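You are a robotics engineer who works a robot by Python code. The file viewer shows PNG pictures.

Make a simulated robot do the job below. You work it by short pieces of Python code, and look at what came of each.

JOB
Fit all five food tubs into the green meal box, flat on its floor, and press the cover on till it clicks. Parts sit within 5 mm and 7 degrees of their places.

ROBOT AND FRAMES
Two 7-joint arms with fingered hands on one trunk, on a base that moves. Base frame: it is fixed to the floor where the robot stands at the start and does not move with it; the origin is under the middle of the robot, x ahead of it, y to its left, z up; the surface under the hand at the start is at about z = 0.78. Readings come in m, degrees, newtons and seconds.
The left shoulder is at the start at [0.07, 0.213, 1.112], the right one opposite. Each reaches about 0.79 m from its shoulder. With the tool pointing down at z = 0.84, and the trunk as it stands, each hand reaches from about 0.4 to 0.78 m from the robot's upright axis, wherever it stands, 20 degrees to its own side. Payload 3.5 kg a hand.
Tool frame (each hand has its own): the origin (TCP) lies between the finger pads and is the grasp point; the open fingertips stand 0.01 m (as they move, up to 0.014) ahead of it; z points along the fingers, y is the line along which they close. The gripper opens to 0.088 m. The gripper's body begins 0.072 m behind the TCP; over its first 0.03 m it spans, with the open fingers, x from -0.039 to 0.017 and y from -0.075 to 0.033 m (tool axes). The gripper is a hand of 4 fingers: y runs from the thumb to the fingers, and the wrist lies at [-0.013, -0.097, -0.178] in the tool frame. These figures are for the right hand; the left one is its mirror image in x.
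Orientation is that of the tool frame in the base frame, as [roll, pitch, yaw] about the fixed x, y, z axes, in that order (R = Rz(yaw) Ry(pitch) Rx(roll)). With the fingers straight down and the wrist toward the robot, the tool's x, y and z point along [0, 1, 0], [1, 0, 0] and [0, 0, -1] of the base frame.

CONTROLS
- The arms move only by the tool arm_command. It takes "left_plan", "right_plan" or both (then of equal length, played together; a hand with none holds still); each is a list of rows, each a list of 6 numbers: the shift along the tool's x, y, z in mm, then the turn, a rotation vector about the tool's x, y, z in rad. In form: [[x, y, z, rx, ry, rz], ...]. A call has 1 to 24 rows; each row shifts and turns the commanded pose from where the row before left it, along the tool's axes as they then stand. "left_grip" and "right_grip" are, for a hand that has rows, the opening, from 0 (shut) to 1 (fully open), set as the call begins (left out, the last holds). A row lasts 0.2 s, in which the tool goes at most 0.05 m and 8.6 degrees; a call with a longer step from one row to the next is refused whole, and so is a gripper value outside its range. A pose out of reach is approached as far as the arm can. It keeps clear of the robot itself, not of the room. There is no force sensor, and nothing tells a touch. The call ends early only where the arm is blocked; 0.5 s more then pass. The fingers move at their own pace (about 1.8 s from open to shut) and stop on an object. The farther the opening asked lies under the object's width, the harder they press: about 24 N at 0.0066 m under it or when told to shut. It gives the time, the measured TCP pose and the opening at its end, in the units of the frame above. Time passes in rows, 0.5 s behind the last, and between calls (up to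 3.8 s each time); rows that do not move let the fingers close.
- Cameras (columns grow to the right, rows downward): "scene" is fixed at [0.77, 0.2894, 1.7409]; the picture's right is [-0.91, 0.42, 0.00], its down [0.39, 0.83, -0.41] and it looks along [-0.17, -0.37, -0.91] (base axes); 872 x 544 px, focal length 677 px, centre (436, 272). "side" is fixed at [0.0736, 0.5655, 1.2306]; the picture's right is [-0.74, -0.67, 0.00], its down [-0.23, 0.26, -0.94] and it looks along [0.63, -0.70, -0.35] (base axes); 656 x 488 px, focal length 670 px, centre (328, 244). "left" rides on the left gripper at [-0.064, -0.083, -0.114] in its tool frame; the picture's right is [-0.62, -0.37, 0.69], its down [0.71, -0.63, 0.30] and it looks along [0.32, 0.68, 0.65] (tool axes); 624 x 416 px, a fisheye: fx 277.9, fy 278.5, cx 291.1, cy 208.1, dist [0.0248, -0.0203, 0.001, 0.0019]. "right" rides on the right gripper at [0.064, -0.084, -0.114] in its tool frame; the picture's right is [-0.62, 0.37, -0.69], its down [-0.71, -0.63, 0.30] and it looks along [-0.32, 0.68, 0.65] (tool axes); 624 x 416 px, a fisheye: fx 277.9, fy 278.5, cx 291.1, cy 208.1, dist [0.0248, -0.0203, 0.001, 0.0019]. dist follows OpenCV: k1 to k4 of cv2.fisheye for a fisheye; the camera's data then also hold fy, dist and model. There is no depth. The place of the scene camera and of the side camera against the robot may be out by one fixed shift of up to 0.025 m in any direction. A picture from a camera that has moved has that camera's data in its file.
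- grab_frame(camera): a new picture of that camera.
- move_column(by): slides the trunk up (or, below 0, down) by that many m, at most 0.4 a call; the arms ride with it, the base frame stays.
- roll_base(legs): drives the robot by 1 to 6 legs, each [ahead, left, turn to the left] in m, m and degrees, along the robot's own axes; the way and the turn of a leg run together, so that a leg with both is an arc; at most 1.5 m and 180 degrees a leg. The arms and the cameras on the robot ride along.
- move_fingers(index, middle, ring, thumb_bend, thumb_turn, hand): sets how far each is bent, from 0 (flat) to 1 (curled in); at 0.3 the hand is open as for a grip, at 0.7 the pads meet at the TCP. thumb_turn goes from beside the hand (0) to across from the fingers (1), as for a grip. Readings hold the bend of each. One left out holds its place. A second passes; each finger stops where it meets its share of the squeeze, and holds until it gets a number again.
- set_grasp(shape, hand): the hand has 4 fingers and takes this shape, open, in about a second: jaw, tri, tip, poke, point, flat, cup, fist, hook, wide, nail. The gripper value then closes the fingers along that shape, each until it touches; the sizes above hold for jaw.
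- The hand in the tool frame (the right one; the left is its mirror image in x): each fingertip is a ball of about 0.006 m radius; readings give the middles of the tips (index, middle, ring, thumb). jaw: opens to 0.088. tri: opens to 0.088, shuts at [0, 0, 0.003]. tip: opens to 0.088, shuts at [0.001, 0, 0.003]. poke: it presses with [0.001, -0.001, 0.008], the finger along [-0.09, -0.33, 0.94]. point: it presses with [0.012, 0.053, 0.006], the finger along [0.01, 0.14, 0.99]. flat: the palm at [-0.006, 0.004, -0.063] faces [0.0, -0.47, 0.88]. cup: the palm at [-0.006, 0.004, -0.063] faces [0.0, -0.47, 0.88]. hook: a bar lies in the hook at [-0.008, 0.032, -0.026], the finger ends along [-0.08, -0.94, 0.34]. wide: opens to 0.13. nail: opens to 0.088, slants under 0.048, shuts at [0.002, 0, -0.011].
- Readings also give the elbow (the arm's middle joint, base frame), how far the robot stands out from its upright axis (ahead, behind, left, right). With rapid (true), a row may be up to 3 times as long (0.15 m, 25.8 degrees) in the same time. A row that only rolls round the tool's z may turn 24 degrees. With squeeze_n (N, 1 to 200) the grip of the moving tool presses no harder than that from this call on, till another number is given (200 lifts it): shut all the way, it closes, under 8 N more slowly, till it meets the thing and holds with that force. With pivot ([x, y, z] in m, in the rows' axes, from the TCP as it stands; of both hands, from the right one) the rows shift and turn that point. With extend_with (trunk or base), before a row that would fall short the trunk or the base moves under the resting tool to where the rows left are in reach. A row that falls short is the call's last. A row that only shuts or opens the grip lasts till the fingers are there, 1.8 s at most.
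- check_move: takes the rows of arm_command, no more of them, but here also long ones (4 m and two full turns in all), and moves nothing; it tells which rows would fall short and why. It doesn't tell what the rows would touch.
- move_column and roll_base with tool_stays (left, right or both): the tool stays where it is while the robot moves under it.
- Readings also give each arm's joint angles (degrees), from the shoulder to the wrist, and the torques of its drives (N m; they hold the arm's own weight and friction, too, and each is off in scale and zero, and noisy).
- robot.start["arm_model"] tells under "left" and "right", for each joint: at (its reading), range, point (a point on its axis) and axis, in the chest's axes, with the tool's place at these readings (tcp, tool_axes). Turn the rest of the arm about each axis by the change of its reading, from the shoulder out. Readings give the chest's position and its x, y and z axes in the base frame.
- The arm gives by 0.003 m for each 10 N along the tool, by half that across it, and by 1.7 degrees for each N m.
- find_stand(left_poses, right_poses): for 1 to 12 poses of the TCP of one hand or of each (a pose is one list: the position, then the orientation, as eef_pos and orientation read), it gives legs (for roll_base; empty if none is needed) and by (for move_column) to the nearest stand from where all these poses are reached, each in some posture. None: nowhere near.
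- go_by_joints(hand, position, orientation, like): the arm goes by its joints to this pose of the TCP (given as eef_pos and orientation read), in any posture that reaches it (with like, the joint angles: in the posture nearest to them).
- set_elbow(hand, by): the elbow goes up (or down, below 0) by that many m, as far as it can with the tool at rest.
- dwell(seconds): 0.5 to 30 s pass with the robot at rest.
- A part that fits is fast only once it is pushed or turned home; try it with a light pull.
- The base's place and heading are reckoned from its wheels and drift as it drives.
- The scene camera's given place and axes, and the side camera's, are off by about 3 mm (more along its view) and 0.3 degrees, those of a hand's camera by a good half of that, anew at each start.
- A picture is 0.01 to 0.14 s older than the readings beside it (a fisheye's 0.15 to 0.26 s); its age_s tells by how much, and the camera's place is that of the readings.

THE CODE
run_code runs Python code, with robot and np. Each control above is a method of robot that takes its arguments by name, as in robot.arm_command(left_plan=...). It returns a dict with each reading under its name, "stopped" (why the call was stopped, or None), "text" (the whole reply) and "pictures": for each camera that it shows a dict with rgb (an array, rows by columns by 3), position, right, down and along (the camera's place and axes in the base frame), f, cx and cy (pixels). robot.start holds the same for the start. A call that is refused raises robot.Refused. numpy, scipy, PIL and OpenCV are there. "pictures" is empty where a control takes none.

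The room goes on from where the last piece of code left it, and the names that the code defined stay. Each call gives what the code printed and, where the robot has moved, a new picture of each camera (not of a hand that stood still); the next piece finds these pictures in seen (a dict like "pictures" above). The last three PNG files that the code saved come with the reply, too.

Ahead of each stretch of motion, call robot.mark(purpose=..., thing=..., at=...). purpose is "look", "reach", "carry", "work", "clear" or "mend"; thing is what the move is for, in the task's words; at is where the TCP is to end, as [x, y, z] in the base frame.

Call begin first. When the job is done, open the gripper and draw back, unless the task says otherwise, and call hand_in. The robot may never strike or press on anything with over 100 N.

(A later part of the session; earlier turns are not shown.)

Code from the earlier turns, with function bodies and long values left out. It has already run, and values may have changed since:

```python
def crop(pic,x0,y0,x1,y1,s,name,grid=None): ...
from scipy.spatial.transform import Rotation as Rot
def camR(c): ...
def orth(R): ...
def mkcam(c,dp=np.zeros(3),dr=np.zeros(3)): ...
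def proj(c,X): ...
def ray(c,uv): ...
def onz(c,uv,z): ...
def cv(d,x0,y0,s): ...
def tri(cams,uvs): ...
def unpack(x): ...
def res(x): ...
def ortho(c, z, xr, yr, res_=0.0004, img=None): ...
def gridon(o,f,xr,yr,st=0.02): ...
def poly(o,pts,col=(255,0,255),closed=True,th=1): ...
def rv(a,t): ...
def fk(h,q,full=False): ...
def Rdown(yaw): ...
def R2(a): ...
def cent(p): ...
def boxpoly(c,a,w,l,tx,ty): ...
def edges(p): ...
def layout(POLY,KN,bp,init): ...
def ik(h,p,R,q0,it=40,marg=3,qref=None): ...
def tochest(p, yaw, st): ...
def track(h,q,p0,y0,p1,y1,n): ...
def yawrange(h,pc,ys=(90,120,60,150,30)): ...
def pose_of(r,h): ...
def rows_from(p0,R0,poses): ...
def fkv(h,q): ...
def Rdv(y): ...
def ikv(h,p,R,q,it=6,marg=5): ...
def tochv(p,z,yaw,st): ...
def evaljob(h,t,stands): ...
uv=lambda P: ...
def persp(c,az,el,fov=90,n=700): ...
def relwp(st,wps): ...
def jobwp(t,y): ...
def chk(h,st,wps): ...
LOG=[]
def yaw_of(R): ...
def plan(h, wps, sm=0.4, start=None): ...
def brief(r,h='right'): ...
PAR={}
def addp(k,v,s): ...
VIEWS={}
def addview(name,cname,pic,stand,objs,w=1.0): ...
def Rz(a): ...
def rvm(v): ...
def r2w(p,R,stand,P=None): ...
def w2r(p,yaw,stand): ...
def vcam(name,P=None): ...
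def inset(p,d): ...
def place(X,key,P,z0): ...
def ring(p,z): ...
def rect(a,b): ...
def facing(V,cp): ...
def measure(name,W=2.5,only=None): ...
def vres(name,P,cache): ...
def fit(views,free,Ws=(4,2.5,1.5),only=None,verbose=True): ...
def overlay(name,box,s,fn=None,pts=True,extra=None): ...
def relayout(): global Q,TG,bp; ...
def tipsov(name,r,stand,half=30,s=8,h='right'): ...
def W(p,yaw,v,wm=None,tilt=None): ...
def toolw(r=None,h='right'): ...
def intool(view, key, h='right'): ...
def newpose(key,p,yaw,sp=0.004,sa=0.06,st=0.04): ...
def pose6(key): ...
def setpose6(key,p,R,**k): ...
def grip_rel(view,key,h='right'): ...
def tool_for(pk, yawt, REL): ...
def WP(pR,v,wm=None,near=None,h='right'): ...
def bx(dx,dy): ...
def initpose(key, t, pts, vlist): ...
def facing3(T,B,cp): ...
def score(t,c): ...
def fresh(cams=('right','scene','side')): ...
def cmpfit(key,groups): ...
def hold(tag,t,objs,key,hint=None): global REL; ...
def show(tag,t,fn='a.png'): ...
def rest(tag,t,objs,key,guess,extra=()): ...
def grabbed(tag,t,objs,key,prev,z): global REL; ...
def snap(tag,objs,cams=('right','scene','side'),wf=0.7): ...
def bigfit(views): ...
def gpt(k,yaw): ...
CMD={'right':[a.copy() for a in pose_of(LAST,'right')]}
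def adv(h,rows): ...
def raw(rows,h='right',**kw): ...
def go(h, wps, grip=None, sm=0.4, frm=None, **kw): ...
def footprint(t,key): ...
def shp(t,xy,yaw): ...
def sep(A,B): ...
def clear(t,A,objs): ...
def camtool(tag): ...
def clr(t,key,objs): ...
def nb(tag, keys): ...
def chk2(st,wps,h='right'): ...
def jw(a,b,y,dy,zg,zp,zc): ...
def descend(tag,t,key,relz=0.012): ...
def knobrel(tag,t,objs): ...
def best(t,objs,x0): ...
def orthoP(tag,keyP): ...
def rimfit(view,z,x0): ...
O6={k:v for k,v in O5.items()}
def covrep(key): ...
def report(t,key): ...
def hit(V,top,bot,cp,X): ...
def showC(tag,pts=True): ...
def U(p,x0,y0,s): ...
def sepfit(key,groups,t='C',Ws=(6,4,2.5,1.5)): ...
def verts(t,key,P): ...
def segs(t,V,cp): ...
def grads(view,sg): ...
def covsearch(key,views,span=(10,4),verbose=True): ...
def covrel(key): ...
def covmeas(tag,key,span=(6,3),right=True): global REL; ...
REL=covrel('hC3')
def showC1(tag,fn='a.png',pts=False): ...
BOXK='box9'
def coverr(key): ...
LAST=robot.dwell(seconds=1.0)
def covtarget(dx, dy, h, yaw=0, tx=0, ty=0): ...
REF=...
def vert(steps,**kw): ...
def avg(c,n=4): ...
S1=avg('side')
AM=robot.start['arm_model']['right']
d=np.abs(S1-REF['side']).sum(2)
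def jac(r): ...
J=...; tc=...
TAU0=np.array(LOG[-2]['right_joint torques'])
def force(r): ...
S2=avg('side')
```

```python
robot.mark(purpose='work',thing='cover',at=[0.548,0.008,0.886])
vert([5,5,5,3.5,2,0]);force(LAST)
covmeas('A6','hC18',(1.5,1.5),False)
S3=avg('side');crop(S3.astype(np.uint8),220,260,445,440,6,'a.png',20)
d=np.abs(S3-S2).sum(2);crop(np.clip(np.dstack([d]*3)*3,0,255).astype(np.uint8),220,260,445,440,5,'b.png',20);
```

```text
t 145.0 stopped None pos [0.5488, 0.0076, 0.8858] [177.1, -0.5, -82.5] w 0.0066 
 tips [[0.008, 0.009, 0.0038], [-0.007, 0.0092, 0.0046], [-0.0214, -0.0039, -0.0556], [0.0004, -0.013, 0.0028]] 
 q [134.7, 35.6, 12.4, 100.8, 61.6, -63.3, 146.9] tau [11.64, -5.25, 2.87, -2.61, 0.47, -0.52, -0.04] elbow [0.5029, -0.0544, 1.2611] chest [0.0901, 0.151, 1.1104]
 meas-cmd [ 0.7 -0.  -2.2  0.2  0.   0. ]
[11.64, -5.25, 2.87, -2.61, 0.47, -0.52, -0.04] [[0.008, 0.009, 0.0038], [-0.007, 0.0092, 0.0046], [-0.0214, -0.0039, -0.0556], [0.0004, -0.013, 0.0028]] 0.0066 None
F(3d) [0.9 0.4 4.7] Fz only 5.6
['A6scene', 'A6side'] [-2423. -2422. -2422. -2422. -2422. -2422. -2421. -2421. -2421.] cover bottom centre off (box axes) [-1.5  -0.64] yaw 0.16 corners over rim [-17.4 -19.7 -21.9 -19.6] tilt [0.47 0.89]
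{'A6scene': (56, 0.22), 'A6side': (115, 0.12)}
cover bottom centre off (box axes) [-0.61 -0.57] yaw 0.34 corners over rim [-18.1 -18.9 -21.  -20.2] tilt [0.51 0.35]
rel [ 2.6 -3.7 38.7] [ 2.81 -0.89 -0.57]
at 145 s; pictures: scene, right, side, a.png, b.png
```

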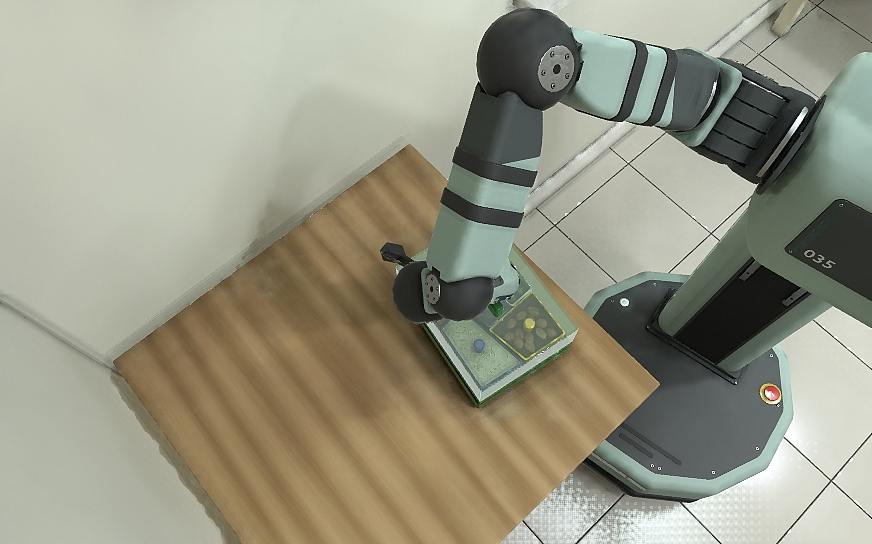

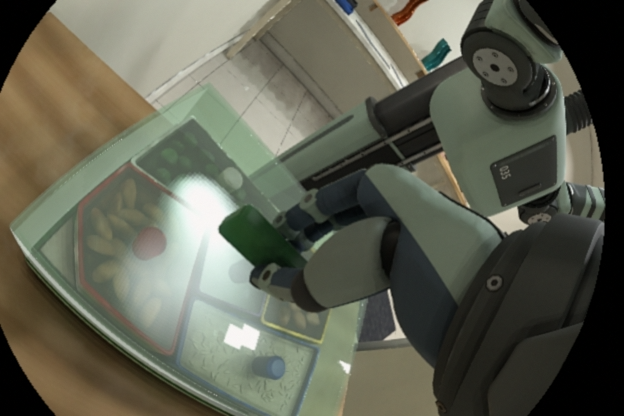

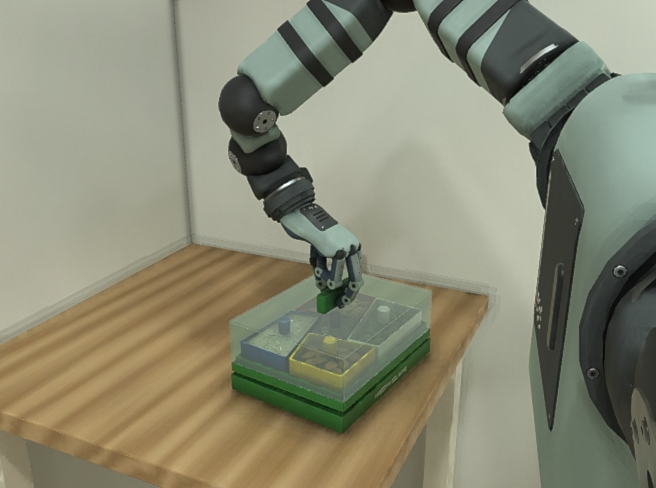

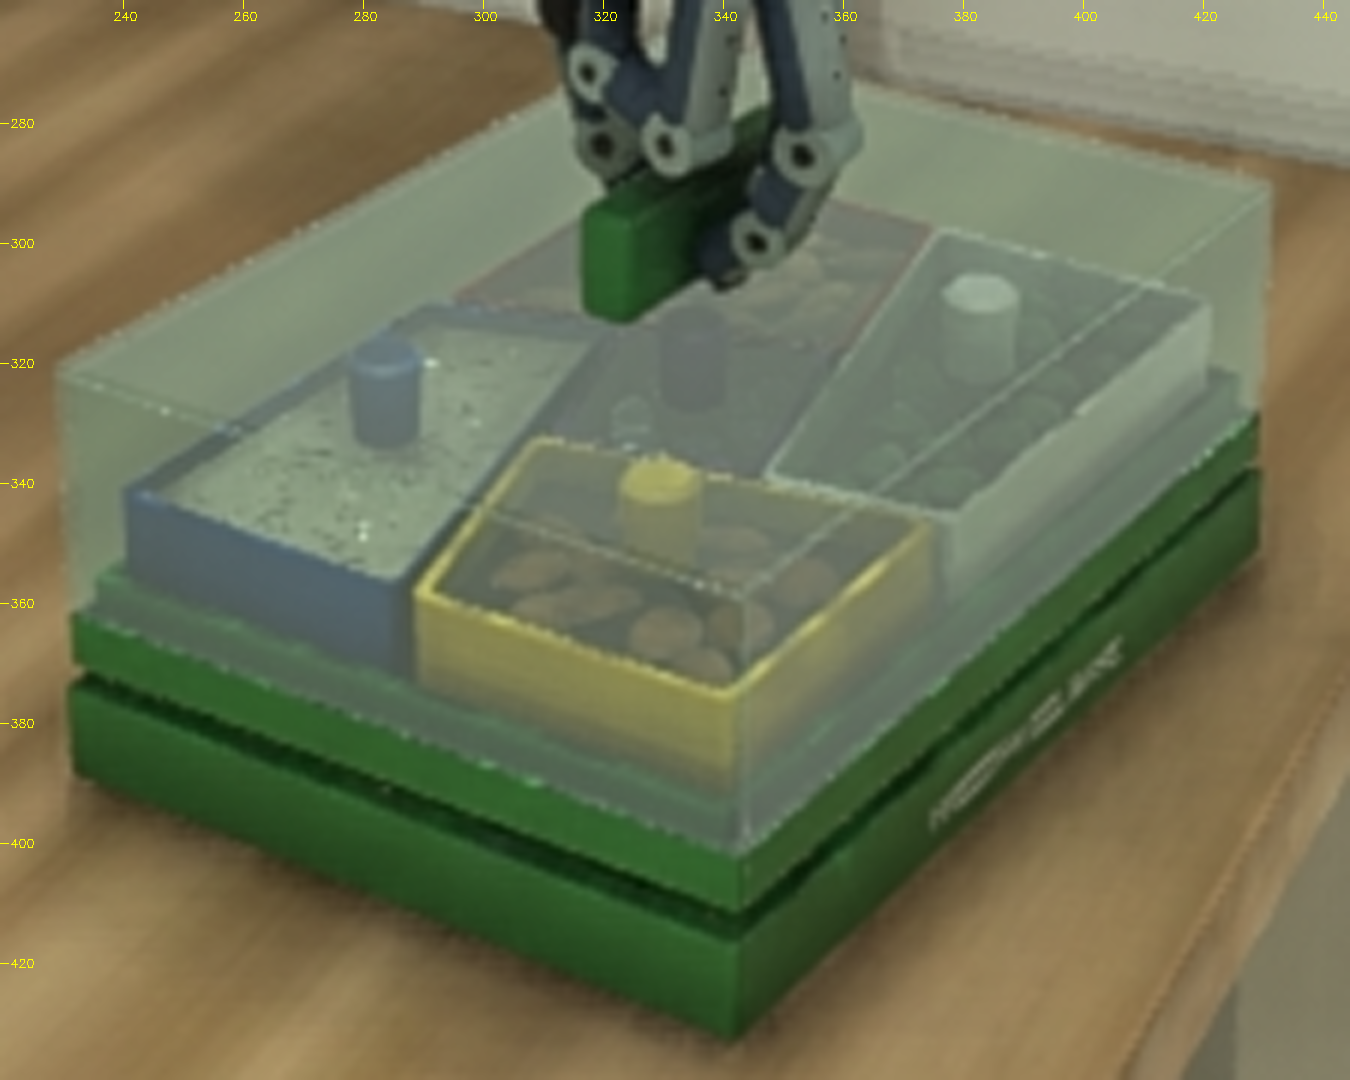

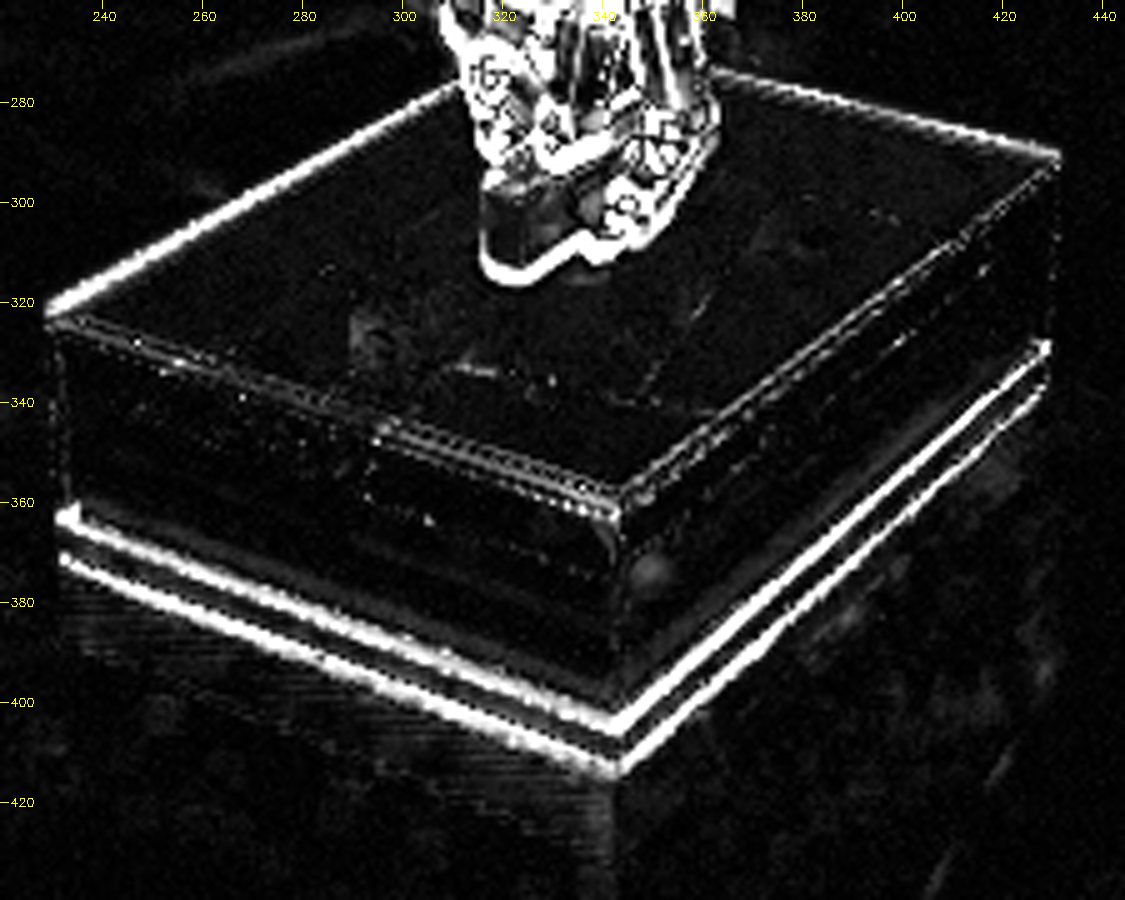

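```python
for k in sorted([k for k in PAR if k.startswith('hC')],key=lambda s:int(s[2:]) if s[2:].isdigit() else 0):
    print(k,end=' ')
    try: covrep(k)
    except Exception as e: print(e)
print({k:np.round(v,4).tolist() for k,v in PAR.items() if not k.startswith(('h','in')) and len(k)<8})
```

```text
hC1 cover bottom centre off (box axes) [228.47 151.33] yaw -81.64 corners over rim [-45.4 -46.5 -47.1 -46. ] tilt [-0.41  0.04]
hC2 cover bottom centre off (box axes) [ 3.7  -1.49] yaw 7.31 corners over rim [40.7 49.4 47.3 38.5] tilt [ 1.37 -2.89]
hC3 cover bottom centre off (box axes) [ 3.72 -0.28] yaw 1.64 corners over rim [43.7 51.9 44.6 36.4] tilt [ 2.39 -2.58]
hC4 cover bottom centre off (box axes) [ 0.77 -1.68] yaw -4.01 corners over rim [25.4 25.6 25.4 25.1] tilt [ 0.07 -0.07]
hC5 cover bottom centre off (box axes) [-0.97 -0.06] yaw 0.29 corners over rim [21.1 21.2 22.6 22.5] tilt [-0.36 -0.07]
hC6 cover bottom centre off (box axes) [-0.66  1.27] yaw 2.92 corners over rim [3.6 2.9 3.3 4. ] tilt [-0.16  0.22]
hC7 cover bottom centre off (box axes) [ 1.25 -1.71] yaw 2.81 corners over rim [0.4 0.4 1.5 1.4] tilt [-0.28 -0.07]
hC8 cover bottom centre off (box axes) [ 1.55 -2.86] yaw 0.95 corners over rim [0.9 0.5 2.3 2.7] tilt [-0.49  0.08]
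hC9 cover bottom centre off (box axes) [0.01 0.42] yaw -2.98 corners over rim [2.2 1.7 4.  4.6] tilt [-0.64  0.14]
hC10 cover bottom centre off (box axes) [-0.98 -1.31] yaw 1.86 corners over rim [2.7 1.1 3.3 4.9] tilt [-0.67  0.47]
hC11 cover bottom centre off (box axes) [-0.95 -1.57] yaw 1.69 corners over rim [2.3 0.8 3.4 4.9] tilt [-0.77  0.44]
hC12 cover bottom centre off (box axes) [3.26 4.54] yaw 0.39 corners over rim [ 0.2 -1.3  2.   3.5] tilt [-0.93  0.41]
hC13 cover bottom centre off (box axes) [1.31 0.52] yaw -0.03 corners over rim [-0.   0.3  2.2  1.9] tilt [-0.48 -0.18]
hC14 cover bottom centre off (box axes) [-0.33 -0.47] yaw 0.3 corners over rim [-9.  -9.8 -4.3 -3.5] tilt [-1.5   0.09]
hC15 cover bottom centre off (box axes) [-0.28 -0.82] yaw 0.25 corners over rim [-23.4 -22.7 -21.5 -22.2] tilt [-0.28 -0.31]
hC16 cover bottom centre off (box axes) [-0.34 -0.91] yaw 0.27 corners over rim [-23.4 -22.8 -21.7 -22.3] tilt [-0.27 -0.26]
hC17 cover bottom centre off (box axes) [-0.42 -0.79] yaw 0.26 corners over rim [-23.5 -22.7 -21.4 -22.2] tilt [-0.3  -0.33]
hC18 cover bottom centre off (box axes) [-0.61 -0.57] yaw 0.34 corners over rim [-18.1 -18.9 -21.  -20.2] tilt [0.51 0.35]
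{'shift': [-0.0144, 0.0079, 0.0003], 'stand0': [0.0, 0.0, 0.0], 'standA': [-0.0001, -0.0012, 0.0024], 'zt': [0.7801], 'tub': [0.0415, 0.0015, 0.0013, 0.0169, 0.0074], 'shY': [0.0407, -0.0381, -0.0365, -0.038, -0.0368, 0.0315, 0.028, 0.0477], 'poY0': [0.5527, -0.2172, -0.0], 'shB': [-0.0162, -0.0627, -0.057, -0.0067, 0.0247, 0.0543, 0.0593, 0.0298], 'poB0': [0.6888, -0.1532, -0.0], 'shR': [-0.0063, -0.0435, -0.0442, -0.0294, -0.0355, 0.0355, 0.0523, 0.0313, 0.0321, -0.0256], 'poR0': [0.9144, -0.0824, 0.0], 'shW': [-0.0338, -0.0594, -0.061, 0.0041, 0.046, 0.0506, 0.068, 0.016], 'poW0': [0.7602, 0.0295, -0.0], 'shP': [0.0203, -0.031, -0.0239, -0.0237, -0.0208, 0.0269, 0.0244, 0.0269], 'poP0': [0.9072, 0.0528, 0.0], 'poY1': [0.6082, -0.2508, -0.0479], 'box0': [0.5512, 0.0064, 0.1348], 'box': [0.0753, 0.1033, 0.0033, 0.0464, 0.0047, 0.0227, 0.0236, 0.0297, 0.0296, 0.0465], 'cov0': [0.758, 0.1869, -1.2885], 'cov': [0.0796, 0.1076, 0.0649, 0.0107, 0.0338, 0.0055, 0.0248], 'n_0left': [0.0002, -0.0001, -0.0, -0.0018, -0.0008, 0.0006], 'cham': [0.0033], 'box1': [0.5511, 0.0063, 0.1335], 'box2': [0.5517, 0.0063, 0.1351], 'box3': [0.5514, 0.0062, 0.1344], 'standB': [0.0002, 0.0001, 0.0011], 'box9': [0.5516, 0.0065, 0.1362], 'cov2': [0.0674], 'cov3': [0.003]}
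at 145 s; pictures: none, as the robot has not moved
```

```python
def chk(pr):
    p,R=pr;setpose6('tmpC',p+R@REL[0],R@REL[1],st=0.1);covrep('tmpC');print(p.round(4),Rot.from_matrix(R).as_euler('xyz',degrees=True).round(2))
chk(toolw());chk(covtarget(-0.3,-0.5,10,0.2,-0.3,-0.25))
for r in LOG[-16:]: print(r['time'],r['right_shape'],r['right_eef_pos'],r['right_orientation'],r['right_gripper_width'],r['right_fingertips'])
```

```text
cover bottom centre off (box axes) [-0.61 -0.57] yaw 0.34 corners over rim [-18.1 -18.9 -21.  -20.2] tilt [0.51 0.35]
[0.5492 0.0082 0.8858] [177.1   -0.5  -82.44]
cover bottom centre off (box axes) [-0.3 -0.5] yaw 0.2 corners over rim [ 9.1  9.8 10.9 10.2] tilt [-0.26 -0.29]
[0.5486 0.0094 0.9153] [177.64  -1.35 -82.59]
114.5 tri [0.7583, 0.1871, 0.8593] [179.8, 0.1, 16.2] 0.0081 [[0.0057, 0.0098, 0.0039], [-0.0071, 0.0086, 0.0034], [-0.0206, -0.0058, -0.0483], [0.0006, -0.0114, 0.0022]]
120.1 tri [0.549, 0.0044, 0.9491] [-179.8, 0.4, -82.2] 0.0076 [[0.0078, 0.0084, 0.0025], [-0.0081, 0.0098, 0.0029], [-0.021, -0.0042, -0.055], [-0.002, -0.012, 0.0023]]
123.0 tri [0.5506, 0.0076, 0.9304] [177.3, -2.0, -83.1] 0.0081 [[0.0081, 0.0088, 0.004], [-0.0093, 0.0094, 0.002], [-0.021, -0.0042, -0.055], [0.0017, -0.0121, 0.002]]
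124.7 tri [0.549, 0.009, 0.9273] [177.0, -2.1, -79.5] 0.0076 [[0.0081, 0.0088, 0.004], [-0.0093, 0.0094, 0.002], [-0.021, -0.0042, -0.055], [0.0017, -0.0121, 0.002]]
126.3 tri [0.5487, 0.0094, 0.9091] [177.2, -1.7, -79.6] 0.0073 [[0.0064, 0.0087, 0.0038], [-0.0081, 0.0092, 0.0026], [-0.021, -0.0042, -0.055], [-0.0008, -0.0129, 0.0017]]
128.0 tri [0.5498, 0.0085, 0.9056] [177.6, -1.2, -82.7] 0.0073 [[0.0094, 0.0065, 0.0028], [-0.0068, 0.0089, 0.0029], [-0.021, -0.0042, -0.055], [0.0005, -0.0134, 0.0019]]
129.7 tri [0.5503, 0.0077, 0.9072] [177.5, -1.2, -82.4] 0.0066 [[0.0072, 0.0083, 0.004], [-0.0078, 0.009, 0.0038], [-0.021, -0.0042, -0.055], [0.0013, -0.0123, 0.0025]]
131.0 tri [0.549, 0.0113, 0.9087] [177.6, -0.7, -83.5] 0.0075 [[0.007, 0.0086, 0.0039], [-0.0071, 0.0088, 0.0029], [-0.021, -0.0042, -0.055], [0.0006, -0.012, 0.002]]
132.4 tri [0.5485, 0.008, 0.9092] [177.9, -0.6, -80.7] 0.0074 [[0.007, 0.0086, 0.0039], [-0.0071, 0.0088, 0.0029], [-0.021, -0.0042, -0.055], [0.0007, -0.0134, 0.0031]]
135.6 tri [0.5515, 0.0149, 0.9076] [177.2, -1.8, -82.2] 0.0071 [[0.0074, 0.0097, 0.0037], [-0.0073, 0.0089, 0.0038], [-0.021, -0.0042, -0.055], [0.0007, -0.0134, 0.0031]]
137.5 tri [0.5508, 0.0099, 0.9061] [177.2, -1.8, -82.3] 0.0069 [[0.0074, 0.0097, 0.0037], [-0.0079, 0.0086, 0.0041], [-0.021, -0.0042, -0.055], [0.0007, -0.0134, 0.0031]]
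139.0 tri [0.5496, 0.0093, 0.8994] [177.1, -1.8, -82.1] 0.007 [[0.0067, 0.0093, 0.0044], [-0.0064, 0.0095, 0.0044], [-0.0211, -0.0038, -0.0539], [0.0012, -0.0141, 0.0032]]
140.8 tri [0.5481, 0.0084, 0.8822] [177.2, -0.6, -82.2] 0.0084 [[0.0078, 0.009, 0.0041], [-0.0064, 0.0095, 0.0044], [-0.0208, -0.0053, -0.0536], [0.0012, -0.0126, 0.003]]
142.2 tri [0.5488, 0.0083, 0.8809] [177.8, -0.8, -82.7] 0.0096 [[0.0071, 0.0077, 0.0037], [-0.0078, 0.0087, 0.0033], [-0.0214, -0.0039, -0.0556], [0.0006, -0.013, 0.0025]]
143.3 tri [0.5483, 0.009, 0.881] [178.0, -1.0, -82.7] 0.01 [[0.008, 0.009, 0.0038], [-0.0059, 0.0096, 0.0036], [-0.0214, -0.0039, -0.0556], [0.0006, -0.013, 0.0025]]
145.0 tri [0.5488, 0.0076, 0.8858] [177.1, -0.5, -82.5] 0.0066 [[0.008, 0.009, 0.0038], [-0.007, 0.0092, 0.0046], [-0.0214, -0.0039, -0.0556], [0.0004, -0.013, 0.0028]]
at 145 s; pictures: none, as the robot has not moved
```

```python
tg=covtarget(-0.3,-0.5,8,0.2,-0.3,-0.25)
robot.mark(purpose='mend',thing='cover',at=[float(x) for x in tg[0].round(3)])
go('right',[WP(covtarget(-0.3,-0.5,-12,0.25,-0.1,-0.15),0.03),WP(tg,0.035)],sm=0.4)
covmeas('A7','hC19',(3,2),False)
crop(avg('side').astype(np.uint8),220,240,445,440,5,'a.png',20);
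```

```text
t 147.0 stopped None pos [0.5484, 0.009, 0.9127] [177.5, -1.4, -82.4] w 0.0077 
 tips [[0.008, 0.009, 0.0038], [-0.007, 0.0092, 0.0046], [-0.0214, -0.0039, -0.0556], [0.0016, -0.0126, 0.003]] 
 q [138.8, 33.6, 11.6, 101.8, 64.3, -66.1, 145.9] tau [11.41, -4.47, 2.78, -2.62, 0.5, -0.5, -0.03] elbow [0.4894, -0.0517, 1.2809] chest [0.0899, 0.151, 1.1104]
 meas-cmd [ 0.9  0.1 -2.8  0.2  0.1  0.3]
['A7scene', 'A7side'] [-2501. -2501. -2501. -2500. -2500. -2500. -2500. -2500. -2500.] cover bottom centre off (box axes) [-0.78 -0.95] yaw -1.19 corners over rim [6.3 7.  7.7 7. ] tilt [-0.15 -0.27]
{'A7scene': (68, 0.33), 'A7side': (135, 0.12)}
cover bottom centre off (box axes) [-1.16 -0.48] yaw -1.16 corners over rim [7.1 6.9 7.4 7.7] tilt [-0.16  0.07]
rel [ 2.9 -2.9 38.9] [ 2.59 -1.12  1.04]
at 147 s; pictures: scene, right, side, a.png
```

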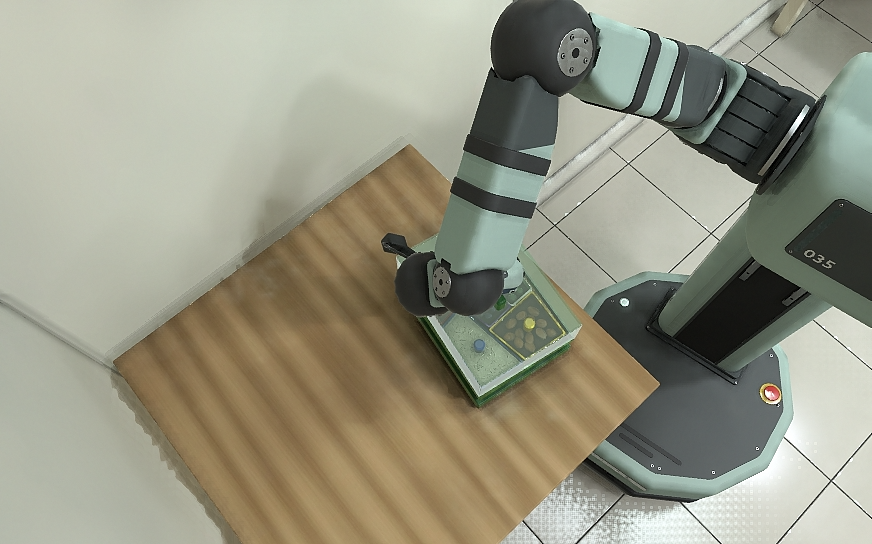

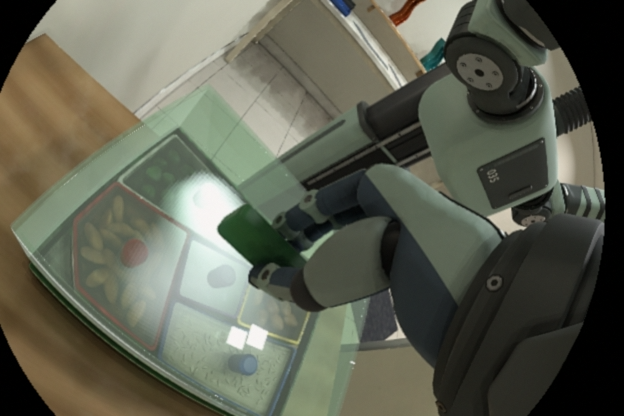

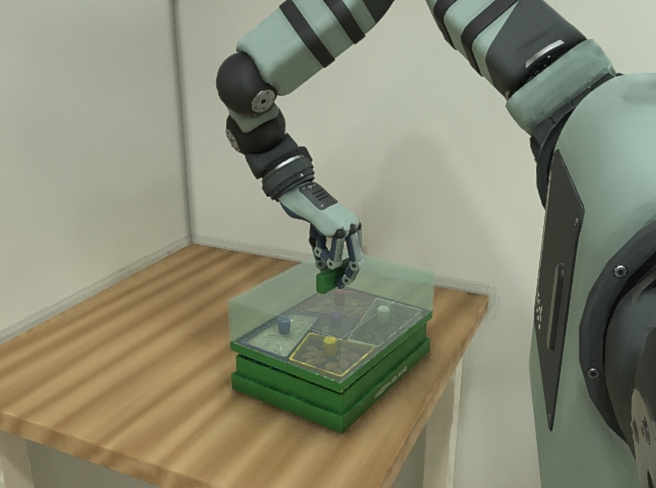

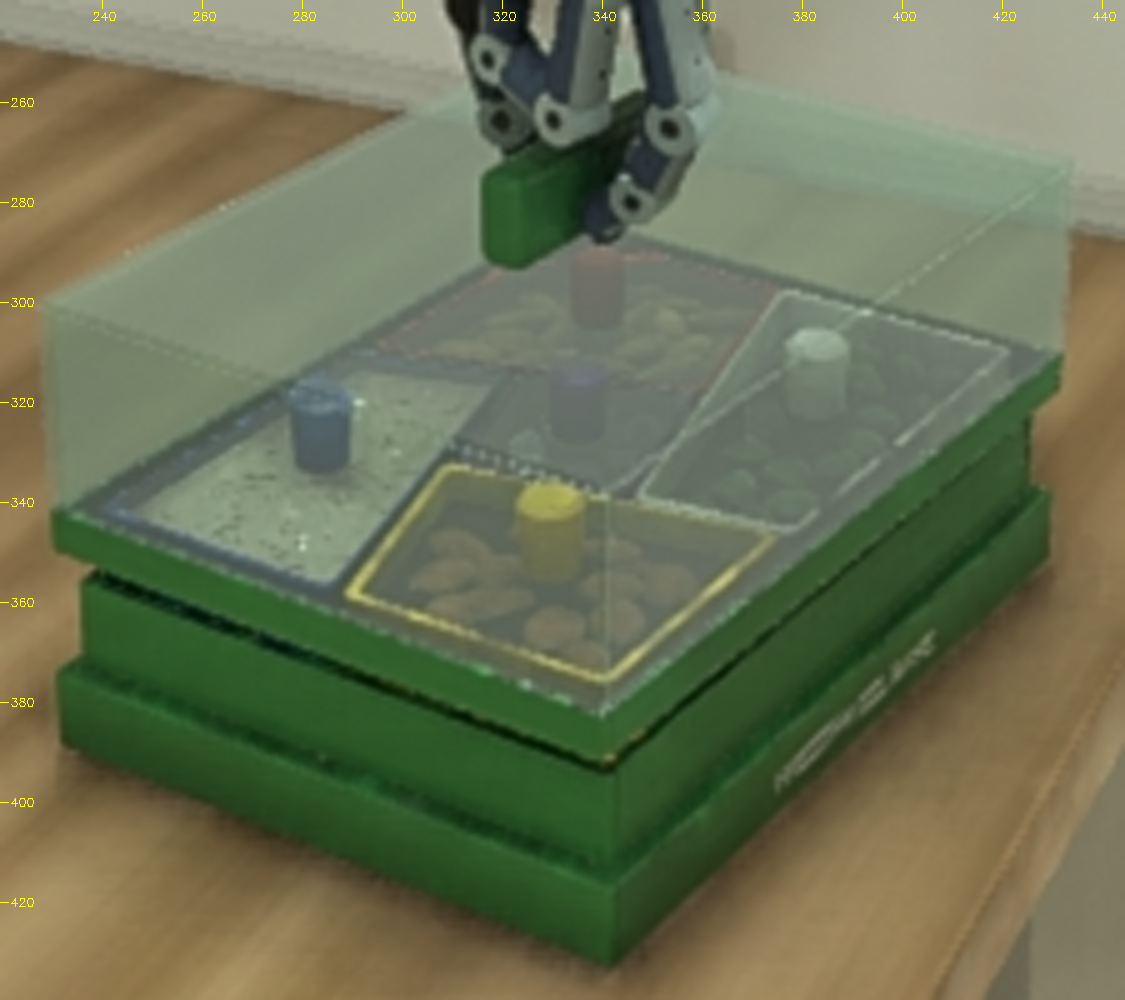

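```python
print(O6)
for t in 'YBRWP':
    V=verts(t,O6[t],PAR);print(t,np.round(PAR[O6[t]],4),{k:round(float(np.atleast_2d(v)[:,2].mean()),4) for k,v in V.items()})
V=verts('C','hC17',PAR);print({k:round(float(np.atleast_2d(v)[:,2].mean()),4) for k,v in V.items()})
V=verts('X' if 'X' in O6 else [k for k in O6 if k not in 'YBRWP'][0],BOXK,PAR);print({k:round(float(np.atleast_2d(v)[:,2].mean()),4) for k,v in V.items()})
```

```text
{'Y': 'inY9', 'B': 'inB9', 'R': 'inR9', 'W': 'inW9', 'P': 'inP9', 'G': 'box9', 'C': 'cov0'}
Y [ 0.5109  0.0625 -1.4139] {'top': 0.8452, 'bot': 0.8037, 'inn': 0.8452, 'kt': 0.8621, 'kb': 0.8452, 'mid': 0.8069}
B [ 0.5873  0.061  -2.0727] {'top': 0.8452, 'bot': 0.8037, 'inn': 0.8452, 'kt': 0.8621, 'kb': 0.8452, 'mid': 0.8069}
R [ 0.5884 -0.0446  0.4795] {'top': 0.8452, 'bot': 0.8037, 'inn': 0.8452, 'kt': 0.8621, 'kb': 0.8452, 'mid': 0.8069}
W [ 0.514  -0.0437  1.2981] {'top': 0.8452, 'bot': 0.8037, 'inn': 0.8452, 'kt': 0.8621, 'kb': 0.8452, 'mid': 0.8069}
P [ 0.5511  0.0071 -2.6213] {'top': 0.8452, 'bot': 0.8037, 'inn': 0.8452, 'kt': 0.8621, 'kb': 0.8452, 'mid': 0.8069}
{'top': 0.869, 'bot': 0.8041, 'band': 0.8147, 'kt': 0.8938, 'kb': 0.8714, 'boti': 0.8041}
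{'top': 0.8265, 'inn': 0.8265, 'flo': 0.8037, 'sht': 0.8027, 'shi': 0.8027, 'bot': 0.7801, 'tri': 0.8265, 'trb': 0.8037}
at 147 s; pictures: none, as the robot has not moved
```

```python
v=VIEWS['A7side'];print(v.keys())
keep=v['objs'];v['objs']={t:keep[t] for t in 'YBRWP'}
overlay('A7side',(230,275,430,400),7,'a.png',False);v['objs']=keep
v=VIEWS['A7right'];keep=v['objs'];v['objs']={t:keep[t] for t in 'YBRWP'}
overlay('A7right',(60,110,350,416),4,'b.png',False);v['objs']=keep
```

```text
dict_keys(['c', 'pic', 'stand', 'objs', 'w', 'img', 'R', 'r', ('g', 0.7), ('g', 1.5), 'M'])
at 147 s; pictures: a.png, b.png
```

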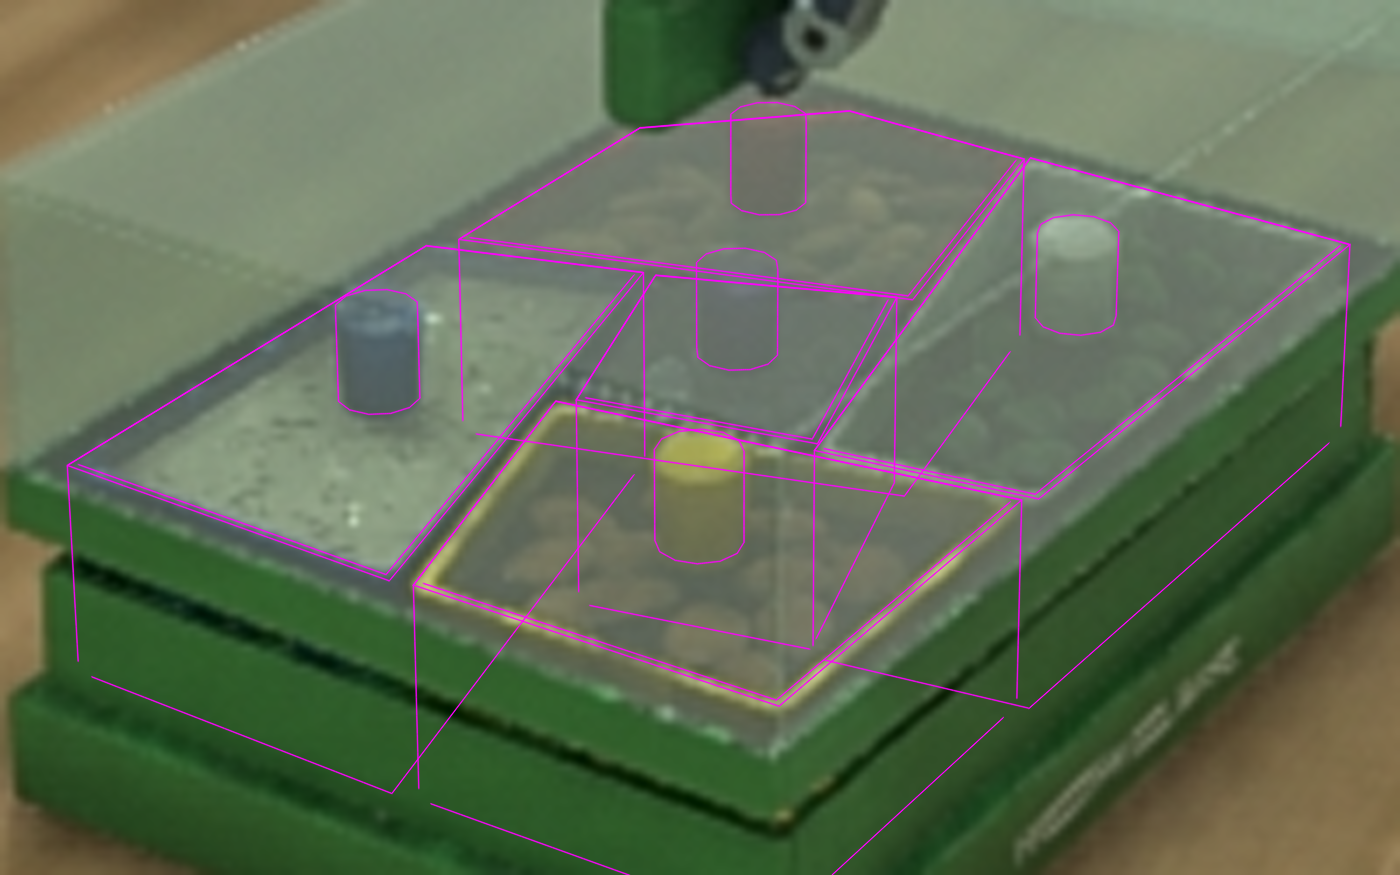

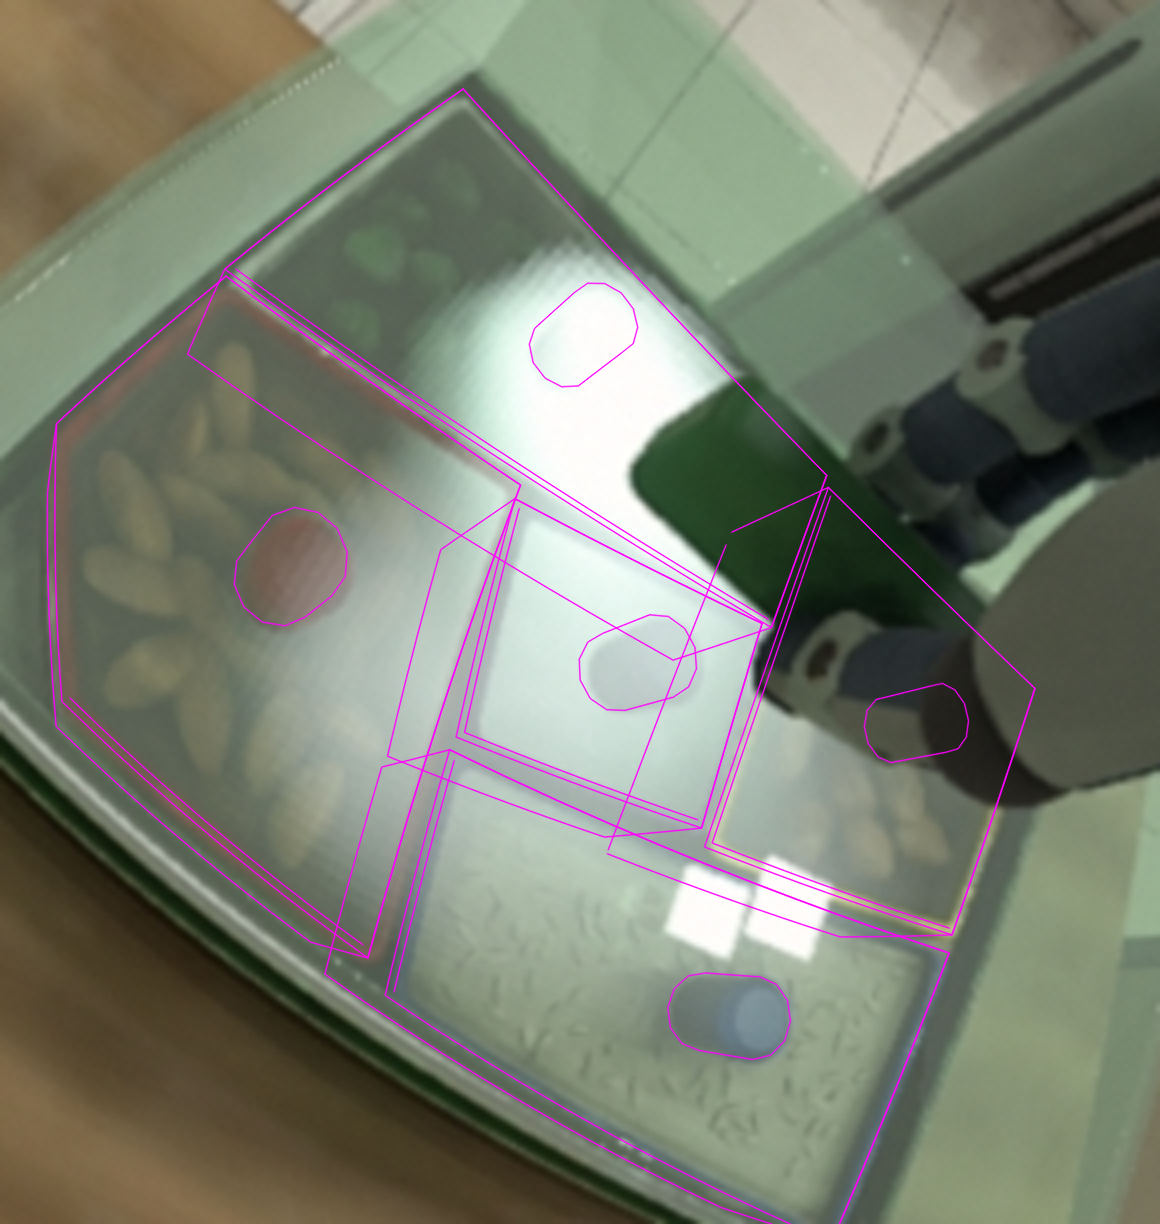

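```python
tg=covtarget(-0.2,-0.4,3.2,-0.15,-0.3,-0.15)
robot.mark(purpose='carry',thing='cover',at=[0.548,0.008,0.882])
go('right',[WP(tg,0.008,2.0)],sm=0.4)
covmeas('A8','hC20',(3,2),False)
```

```text
t 148.5 stopped None pos [0.5483, 0.0085, 0.908] [178.0, -1.2, -81.5] w 0.007 
 tips [[0.008, 0.009, 0.0038], [-0.007, 0.0092, 0.0046], [-0.0214, -0.0039, -0.0556], [0.0003, -0.0126, 0.0032]] 
 q [138.5, 33.9, 11.9, 102.2, 63.8, -64.8, 145.9] tau [11.58, -5.06, 3.19, -2.52, 0.44, -0.58, 0.03] elbow [0.4951, -0.0505, 1.279] chest [0.0899, 0.1509, 1.1104]
 meas-cmd [ 0.2 -0.7 -3.4  0.6 -0.1  0.2]
['A8scene', 'A8side'] [-2359. -2358. -2358. -2358. -2357. -2356. -2356. -2356. -2356.] cover bottom centre off (box axes) [ 0.28 -1.02] yaw 0.87 corners over rim [0.9 3.2 5.3 3. ] tilt [-0.44 -0.9 ]
{'A8scene': (72, 0.16), 'A8side': (138, 0.12)}
cover bottom centre off (box axes) [ 0.55 -0.86] yaw 0.85 corners over rim [1.1 3.5 4.9 2.5] tilt [-0.24 -0.9 ]
rel [ 2.8 -3.7 38.5] [ 3.05 -0.68 -0.05]
at 149 s; pictures: scene, right, side
```

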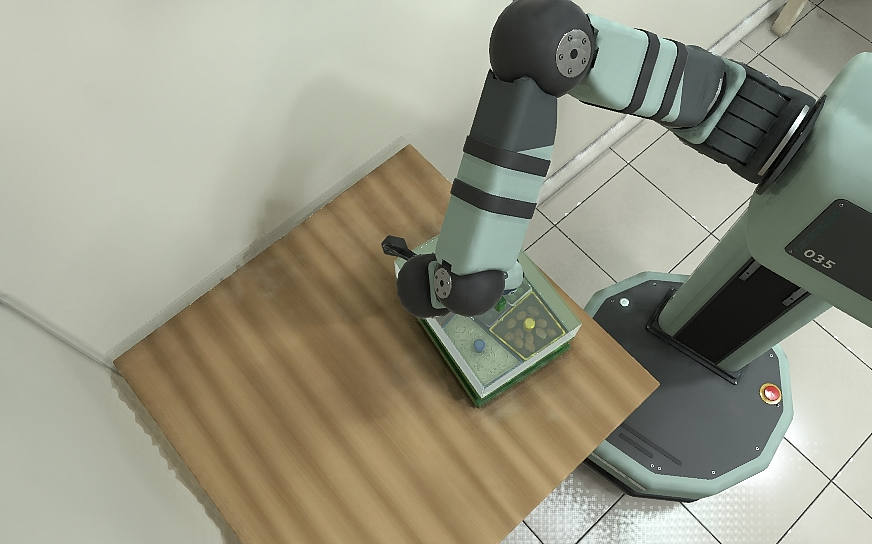

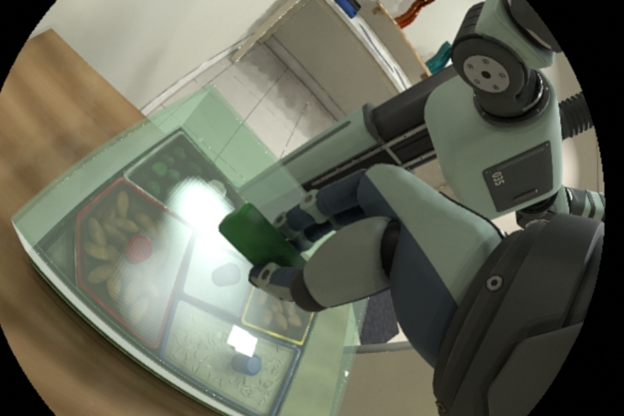

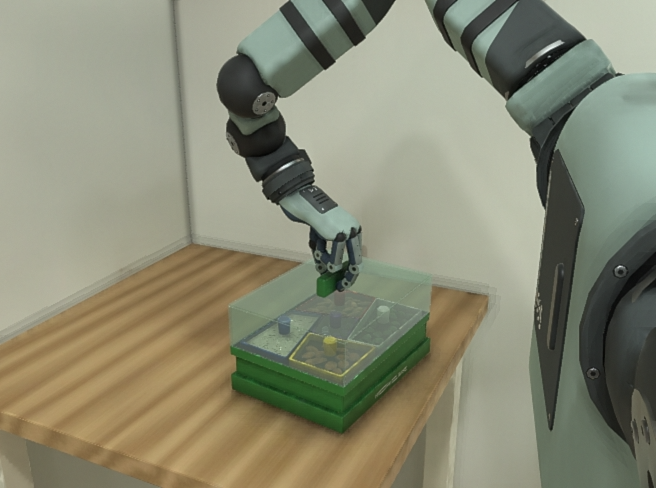

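```python
go('right',[WP(covtarget(-0.25,-0.2,3.0,0.45,-0.3,-0.6),0.004,1.5),WP(covtarget(-0.25,-0.2,-5,0.45,-0.3,-0.4),0.012,1.5)],sm=0.3)
covmeas('A9','hC21',(2,1.5),False);force(LAST)
```

```text
t 150.3 stopped None pos [0.549, 0.0081, 0.9025] [177.7, -1.5, -82.1] w 0.0073 
 tips [[0.008, 0.009, 0.0038], [-0.007, 0.0092, 0.0046], [-0.0214, -0.0039, -0.0556], [0.0003, -0.0126, 0.0032]] 
 q [136.8, 34.1, 12.4, 101.5, 63.3, -64.4, 146.7] tau [11.7, -4.64, 2.9, -2.2, 0.52, -0.41, 0.04] elbow [0.4952, -0.0492, 1.2701] chest [0.0901, 0.1512, 1.1104]
 meas-cmd [ 1.2 -1.6 -0.9  0.2 -0.3 -0.1]
['A9scene', 'A9side'] [-2402. -2402. -2402. -2402. -2402. -2401. -2401. -2401. -2401.] cover bottom centre off (box axes) [ 0.35 -0.96] yaw 0.34 corners over rim [-7.9 -6.3 -1.1 -2.7] tilt [-1.29 -0.78]
{'A9scene': (59, 0.2), 'A9side': (119, 0.11)}
cover bottom centre off (box axes) [ 0.39 -1.17] yaw 0.21 corners over rim [-7.6 -6.6 -1.8 -2.9] tilt [-1.2  -0.54]
rel [ 1.7 -3.6 40.7] [ 2.86 -0.09 -0.01]
F(3d) [0.1 0.4 4.6] Fz only 4.9
at 150 s; pictures: scene, right, side
```

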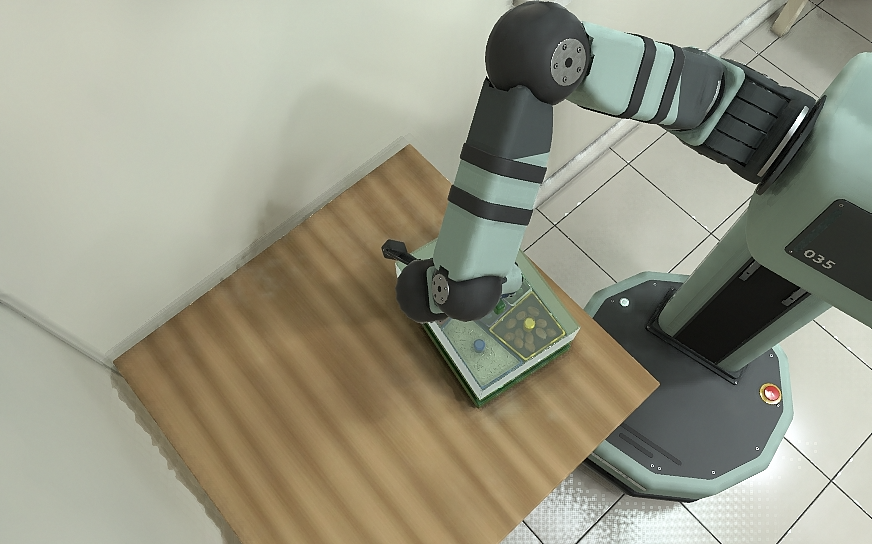

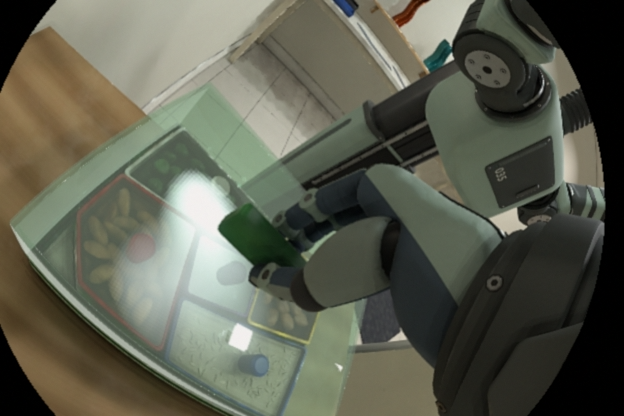

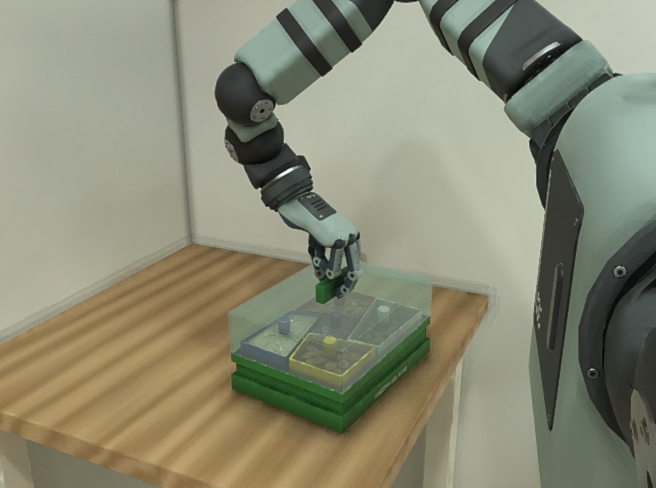

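```python
robot.mark(purpose='work',thing='cover',at=[0.548,0.008,0.881])
go('right',[WP(covtarget(-0.1,-0.5,-14,0.15,-0.35,-0.35),0.02,2),WP(covtarget(-0.1,-0.5,-33,0.15,-0.3,-0.3),0.025,2)],sm=0.3)
force(LAST);print(CMD['right'][0])
covmeas('B1','hC22',(1.5,1.5),False)
S4=avg('side');crop(S4.astype(np.uint8),220,260,445,440,6,'a.png',20)
d=np.abs(S4-S2).sum(2);crop(np.clip(np.dstack([d]*3)*3,0,255).astype(np.uint8),220,260,445,440,5,'b.png',20);
```

```text
t 152.4 stopped None pos [0.549, 0.0088, 0.8804] [177.9, -0.7, -82.2] w 0.0089 
 tips [[0.008, 0.009, 0.0038], [-0.0068, 0.0087, 0.0027], [-0.0214, -0.0039, -0.0556], [0.0022, -0.012, 0.002]] 
 q [133.7, 36.0, 13.3, 100.7, 61.2, -61.9, 147.8] tau [6.14, -2.29, 1.84, -0.04, -1.32, 0.74, -0.29] elbow [0.5054, -0.0529, 1.261] chest [0.0885, 0.1526, 1.111]
 meas-cmd [ 1.6 -0.1  5.2  0.1 -0.6 -0.1]
F(3d) [ -2.9   2.6 -16.3] Fz only -16.5
[0.5474 0.0089 0.8752]
['B1scene', 'B1side'] [-2312. -2312. -2312. -2312. -2312. -2311. -2311. -2311. -2309.] cover bottom centre off (box axes) [-0.86 -1.02] yaw 0.13 corners over rim [-23.3 -23.1 -21.4 -21.5] tilt [-0.44 -0.11]
{'B1scene': (55, 0.2), 'B1side': (112, 0.07)}
cover bottom centre off (box axes) [-0.25 -1.06] yaw 0.13 corners over rim [-23.8 -22.9 -21.4 -22.2] tilt [-0.36 -0.36]
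rel [ 3.5 -2.6 36.5] [ 2.6  -0.14 -0.04]
at 152 s; pictures: scene, right, side, a.png, b.png
```

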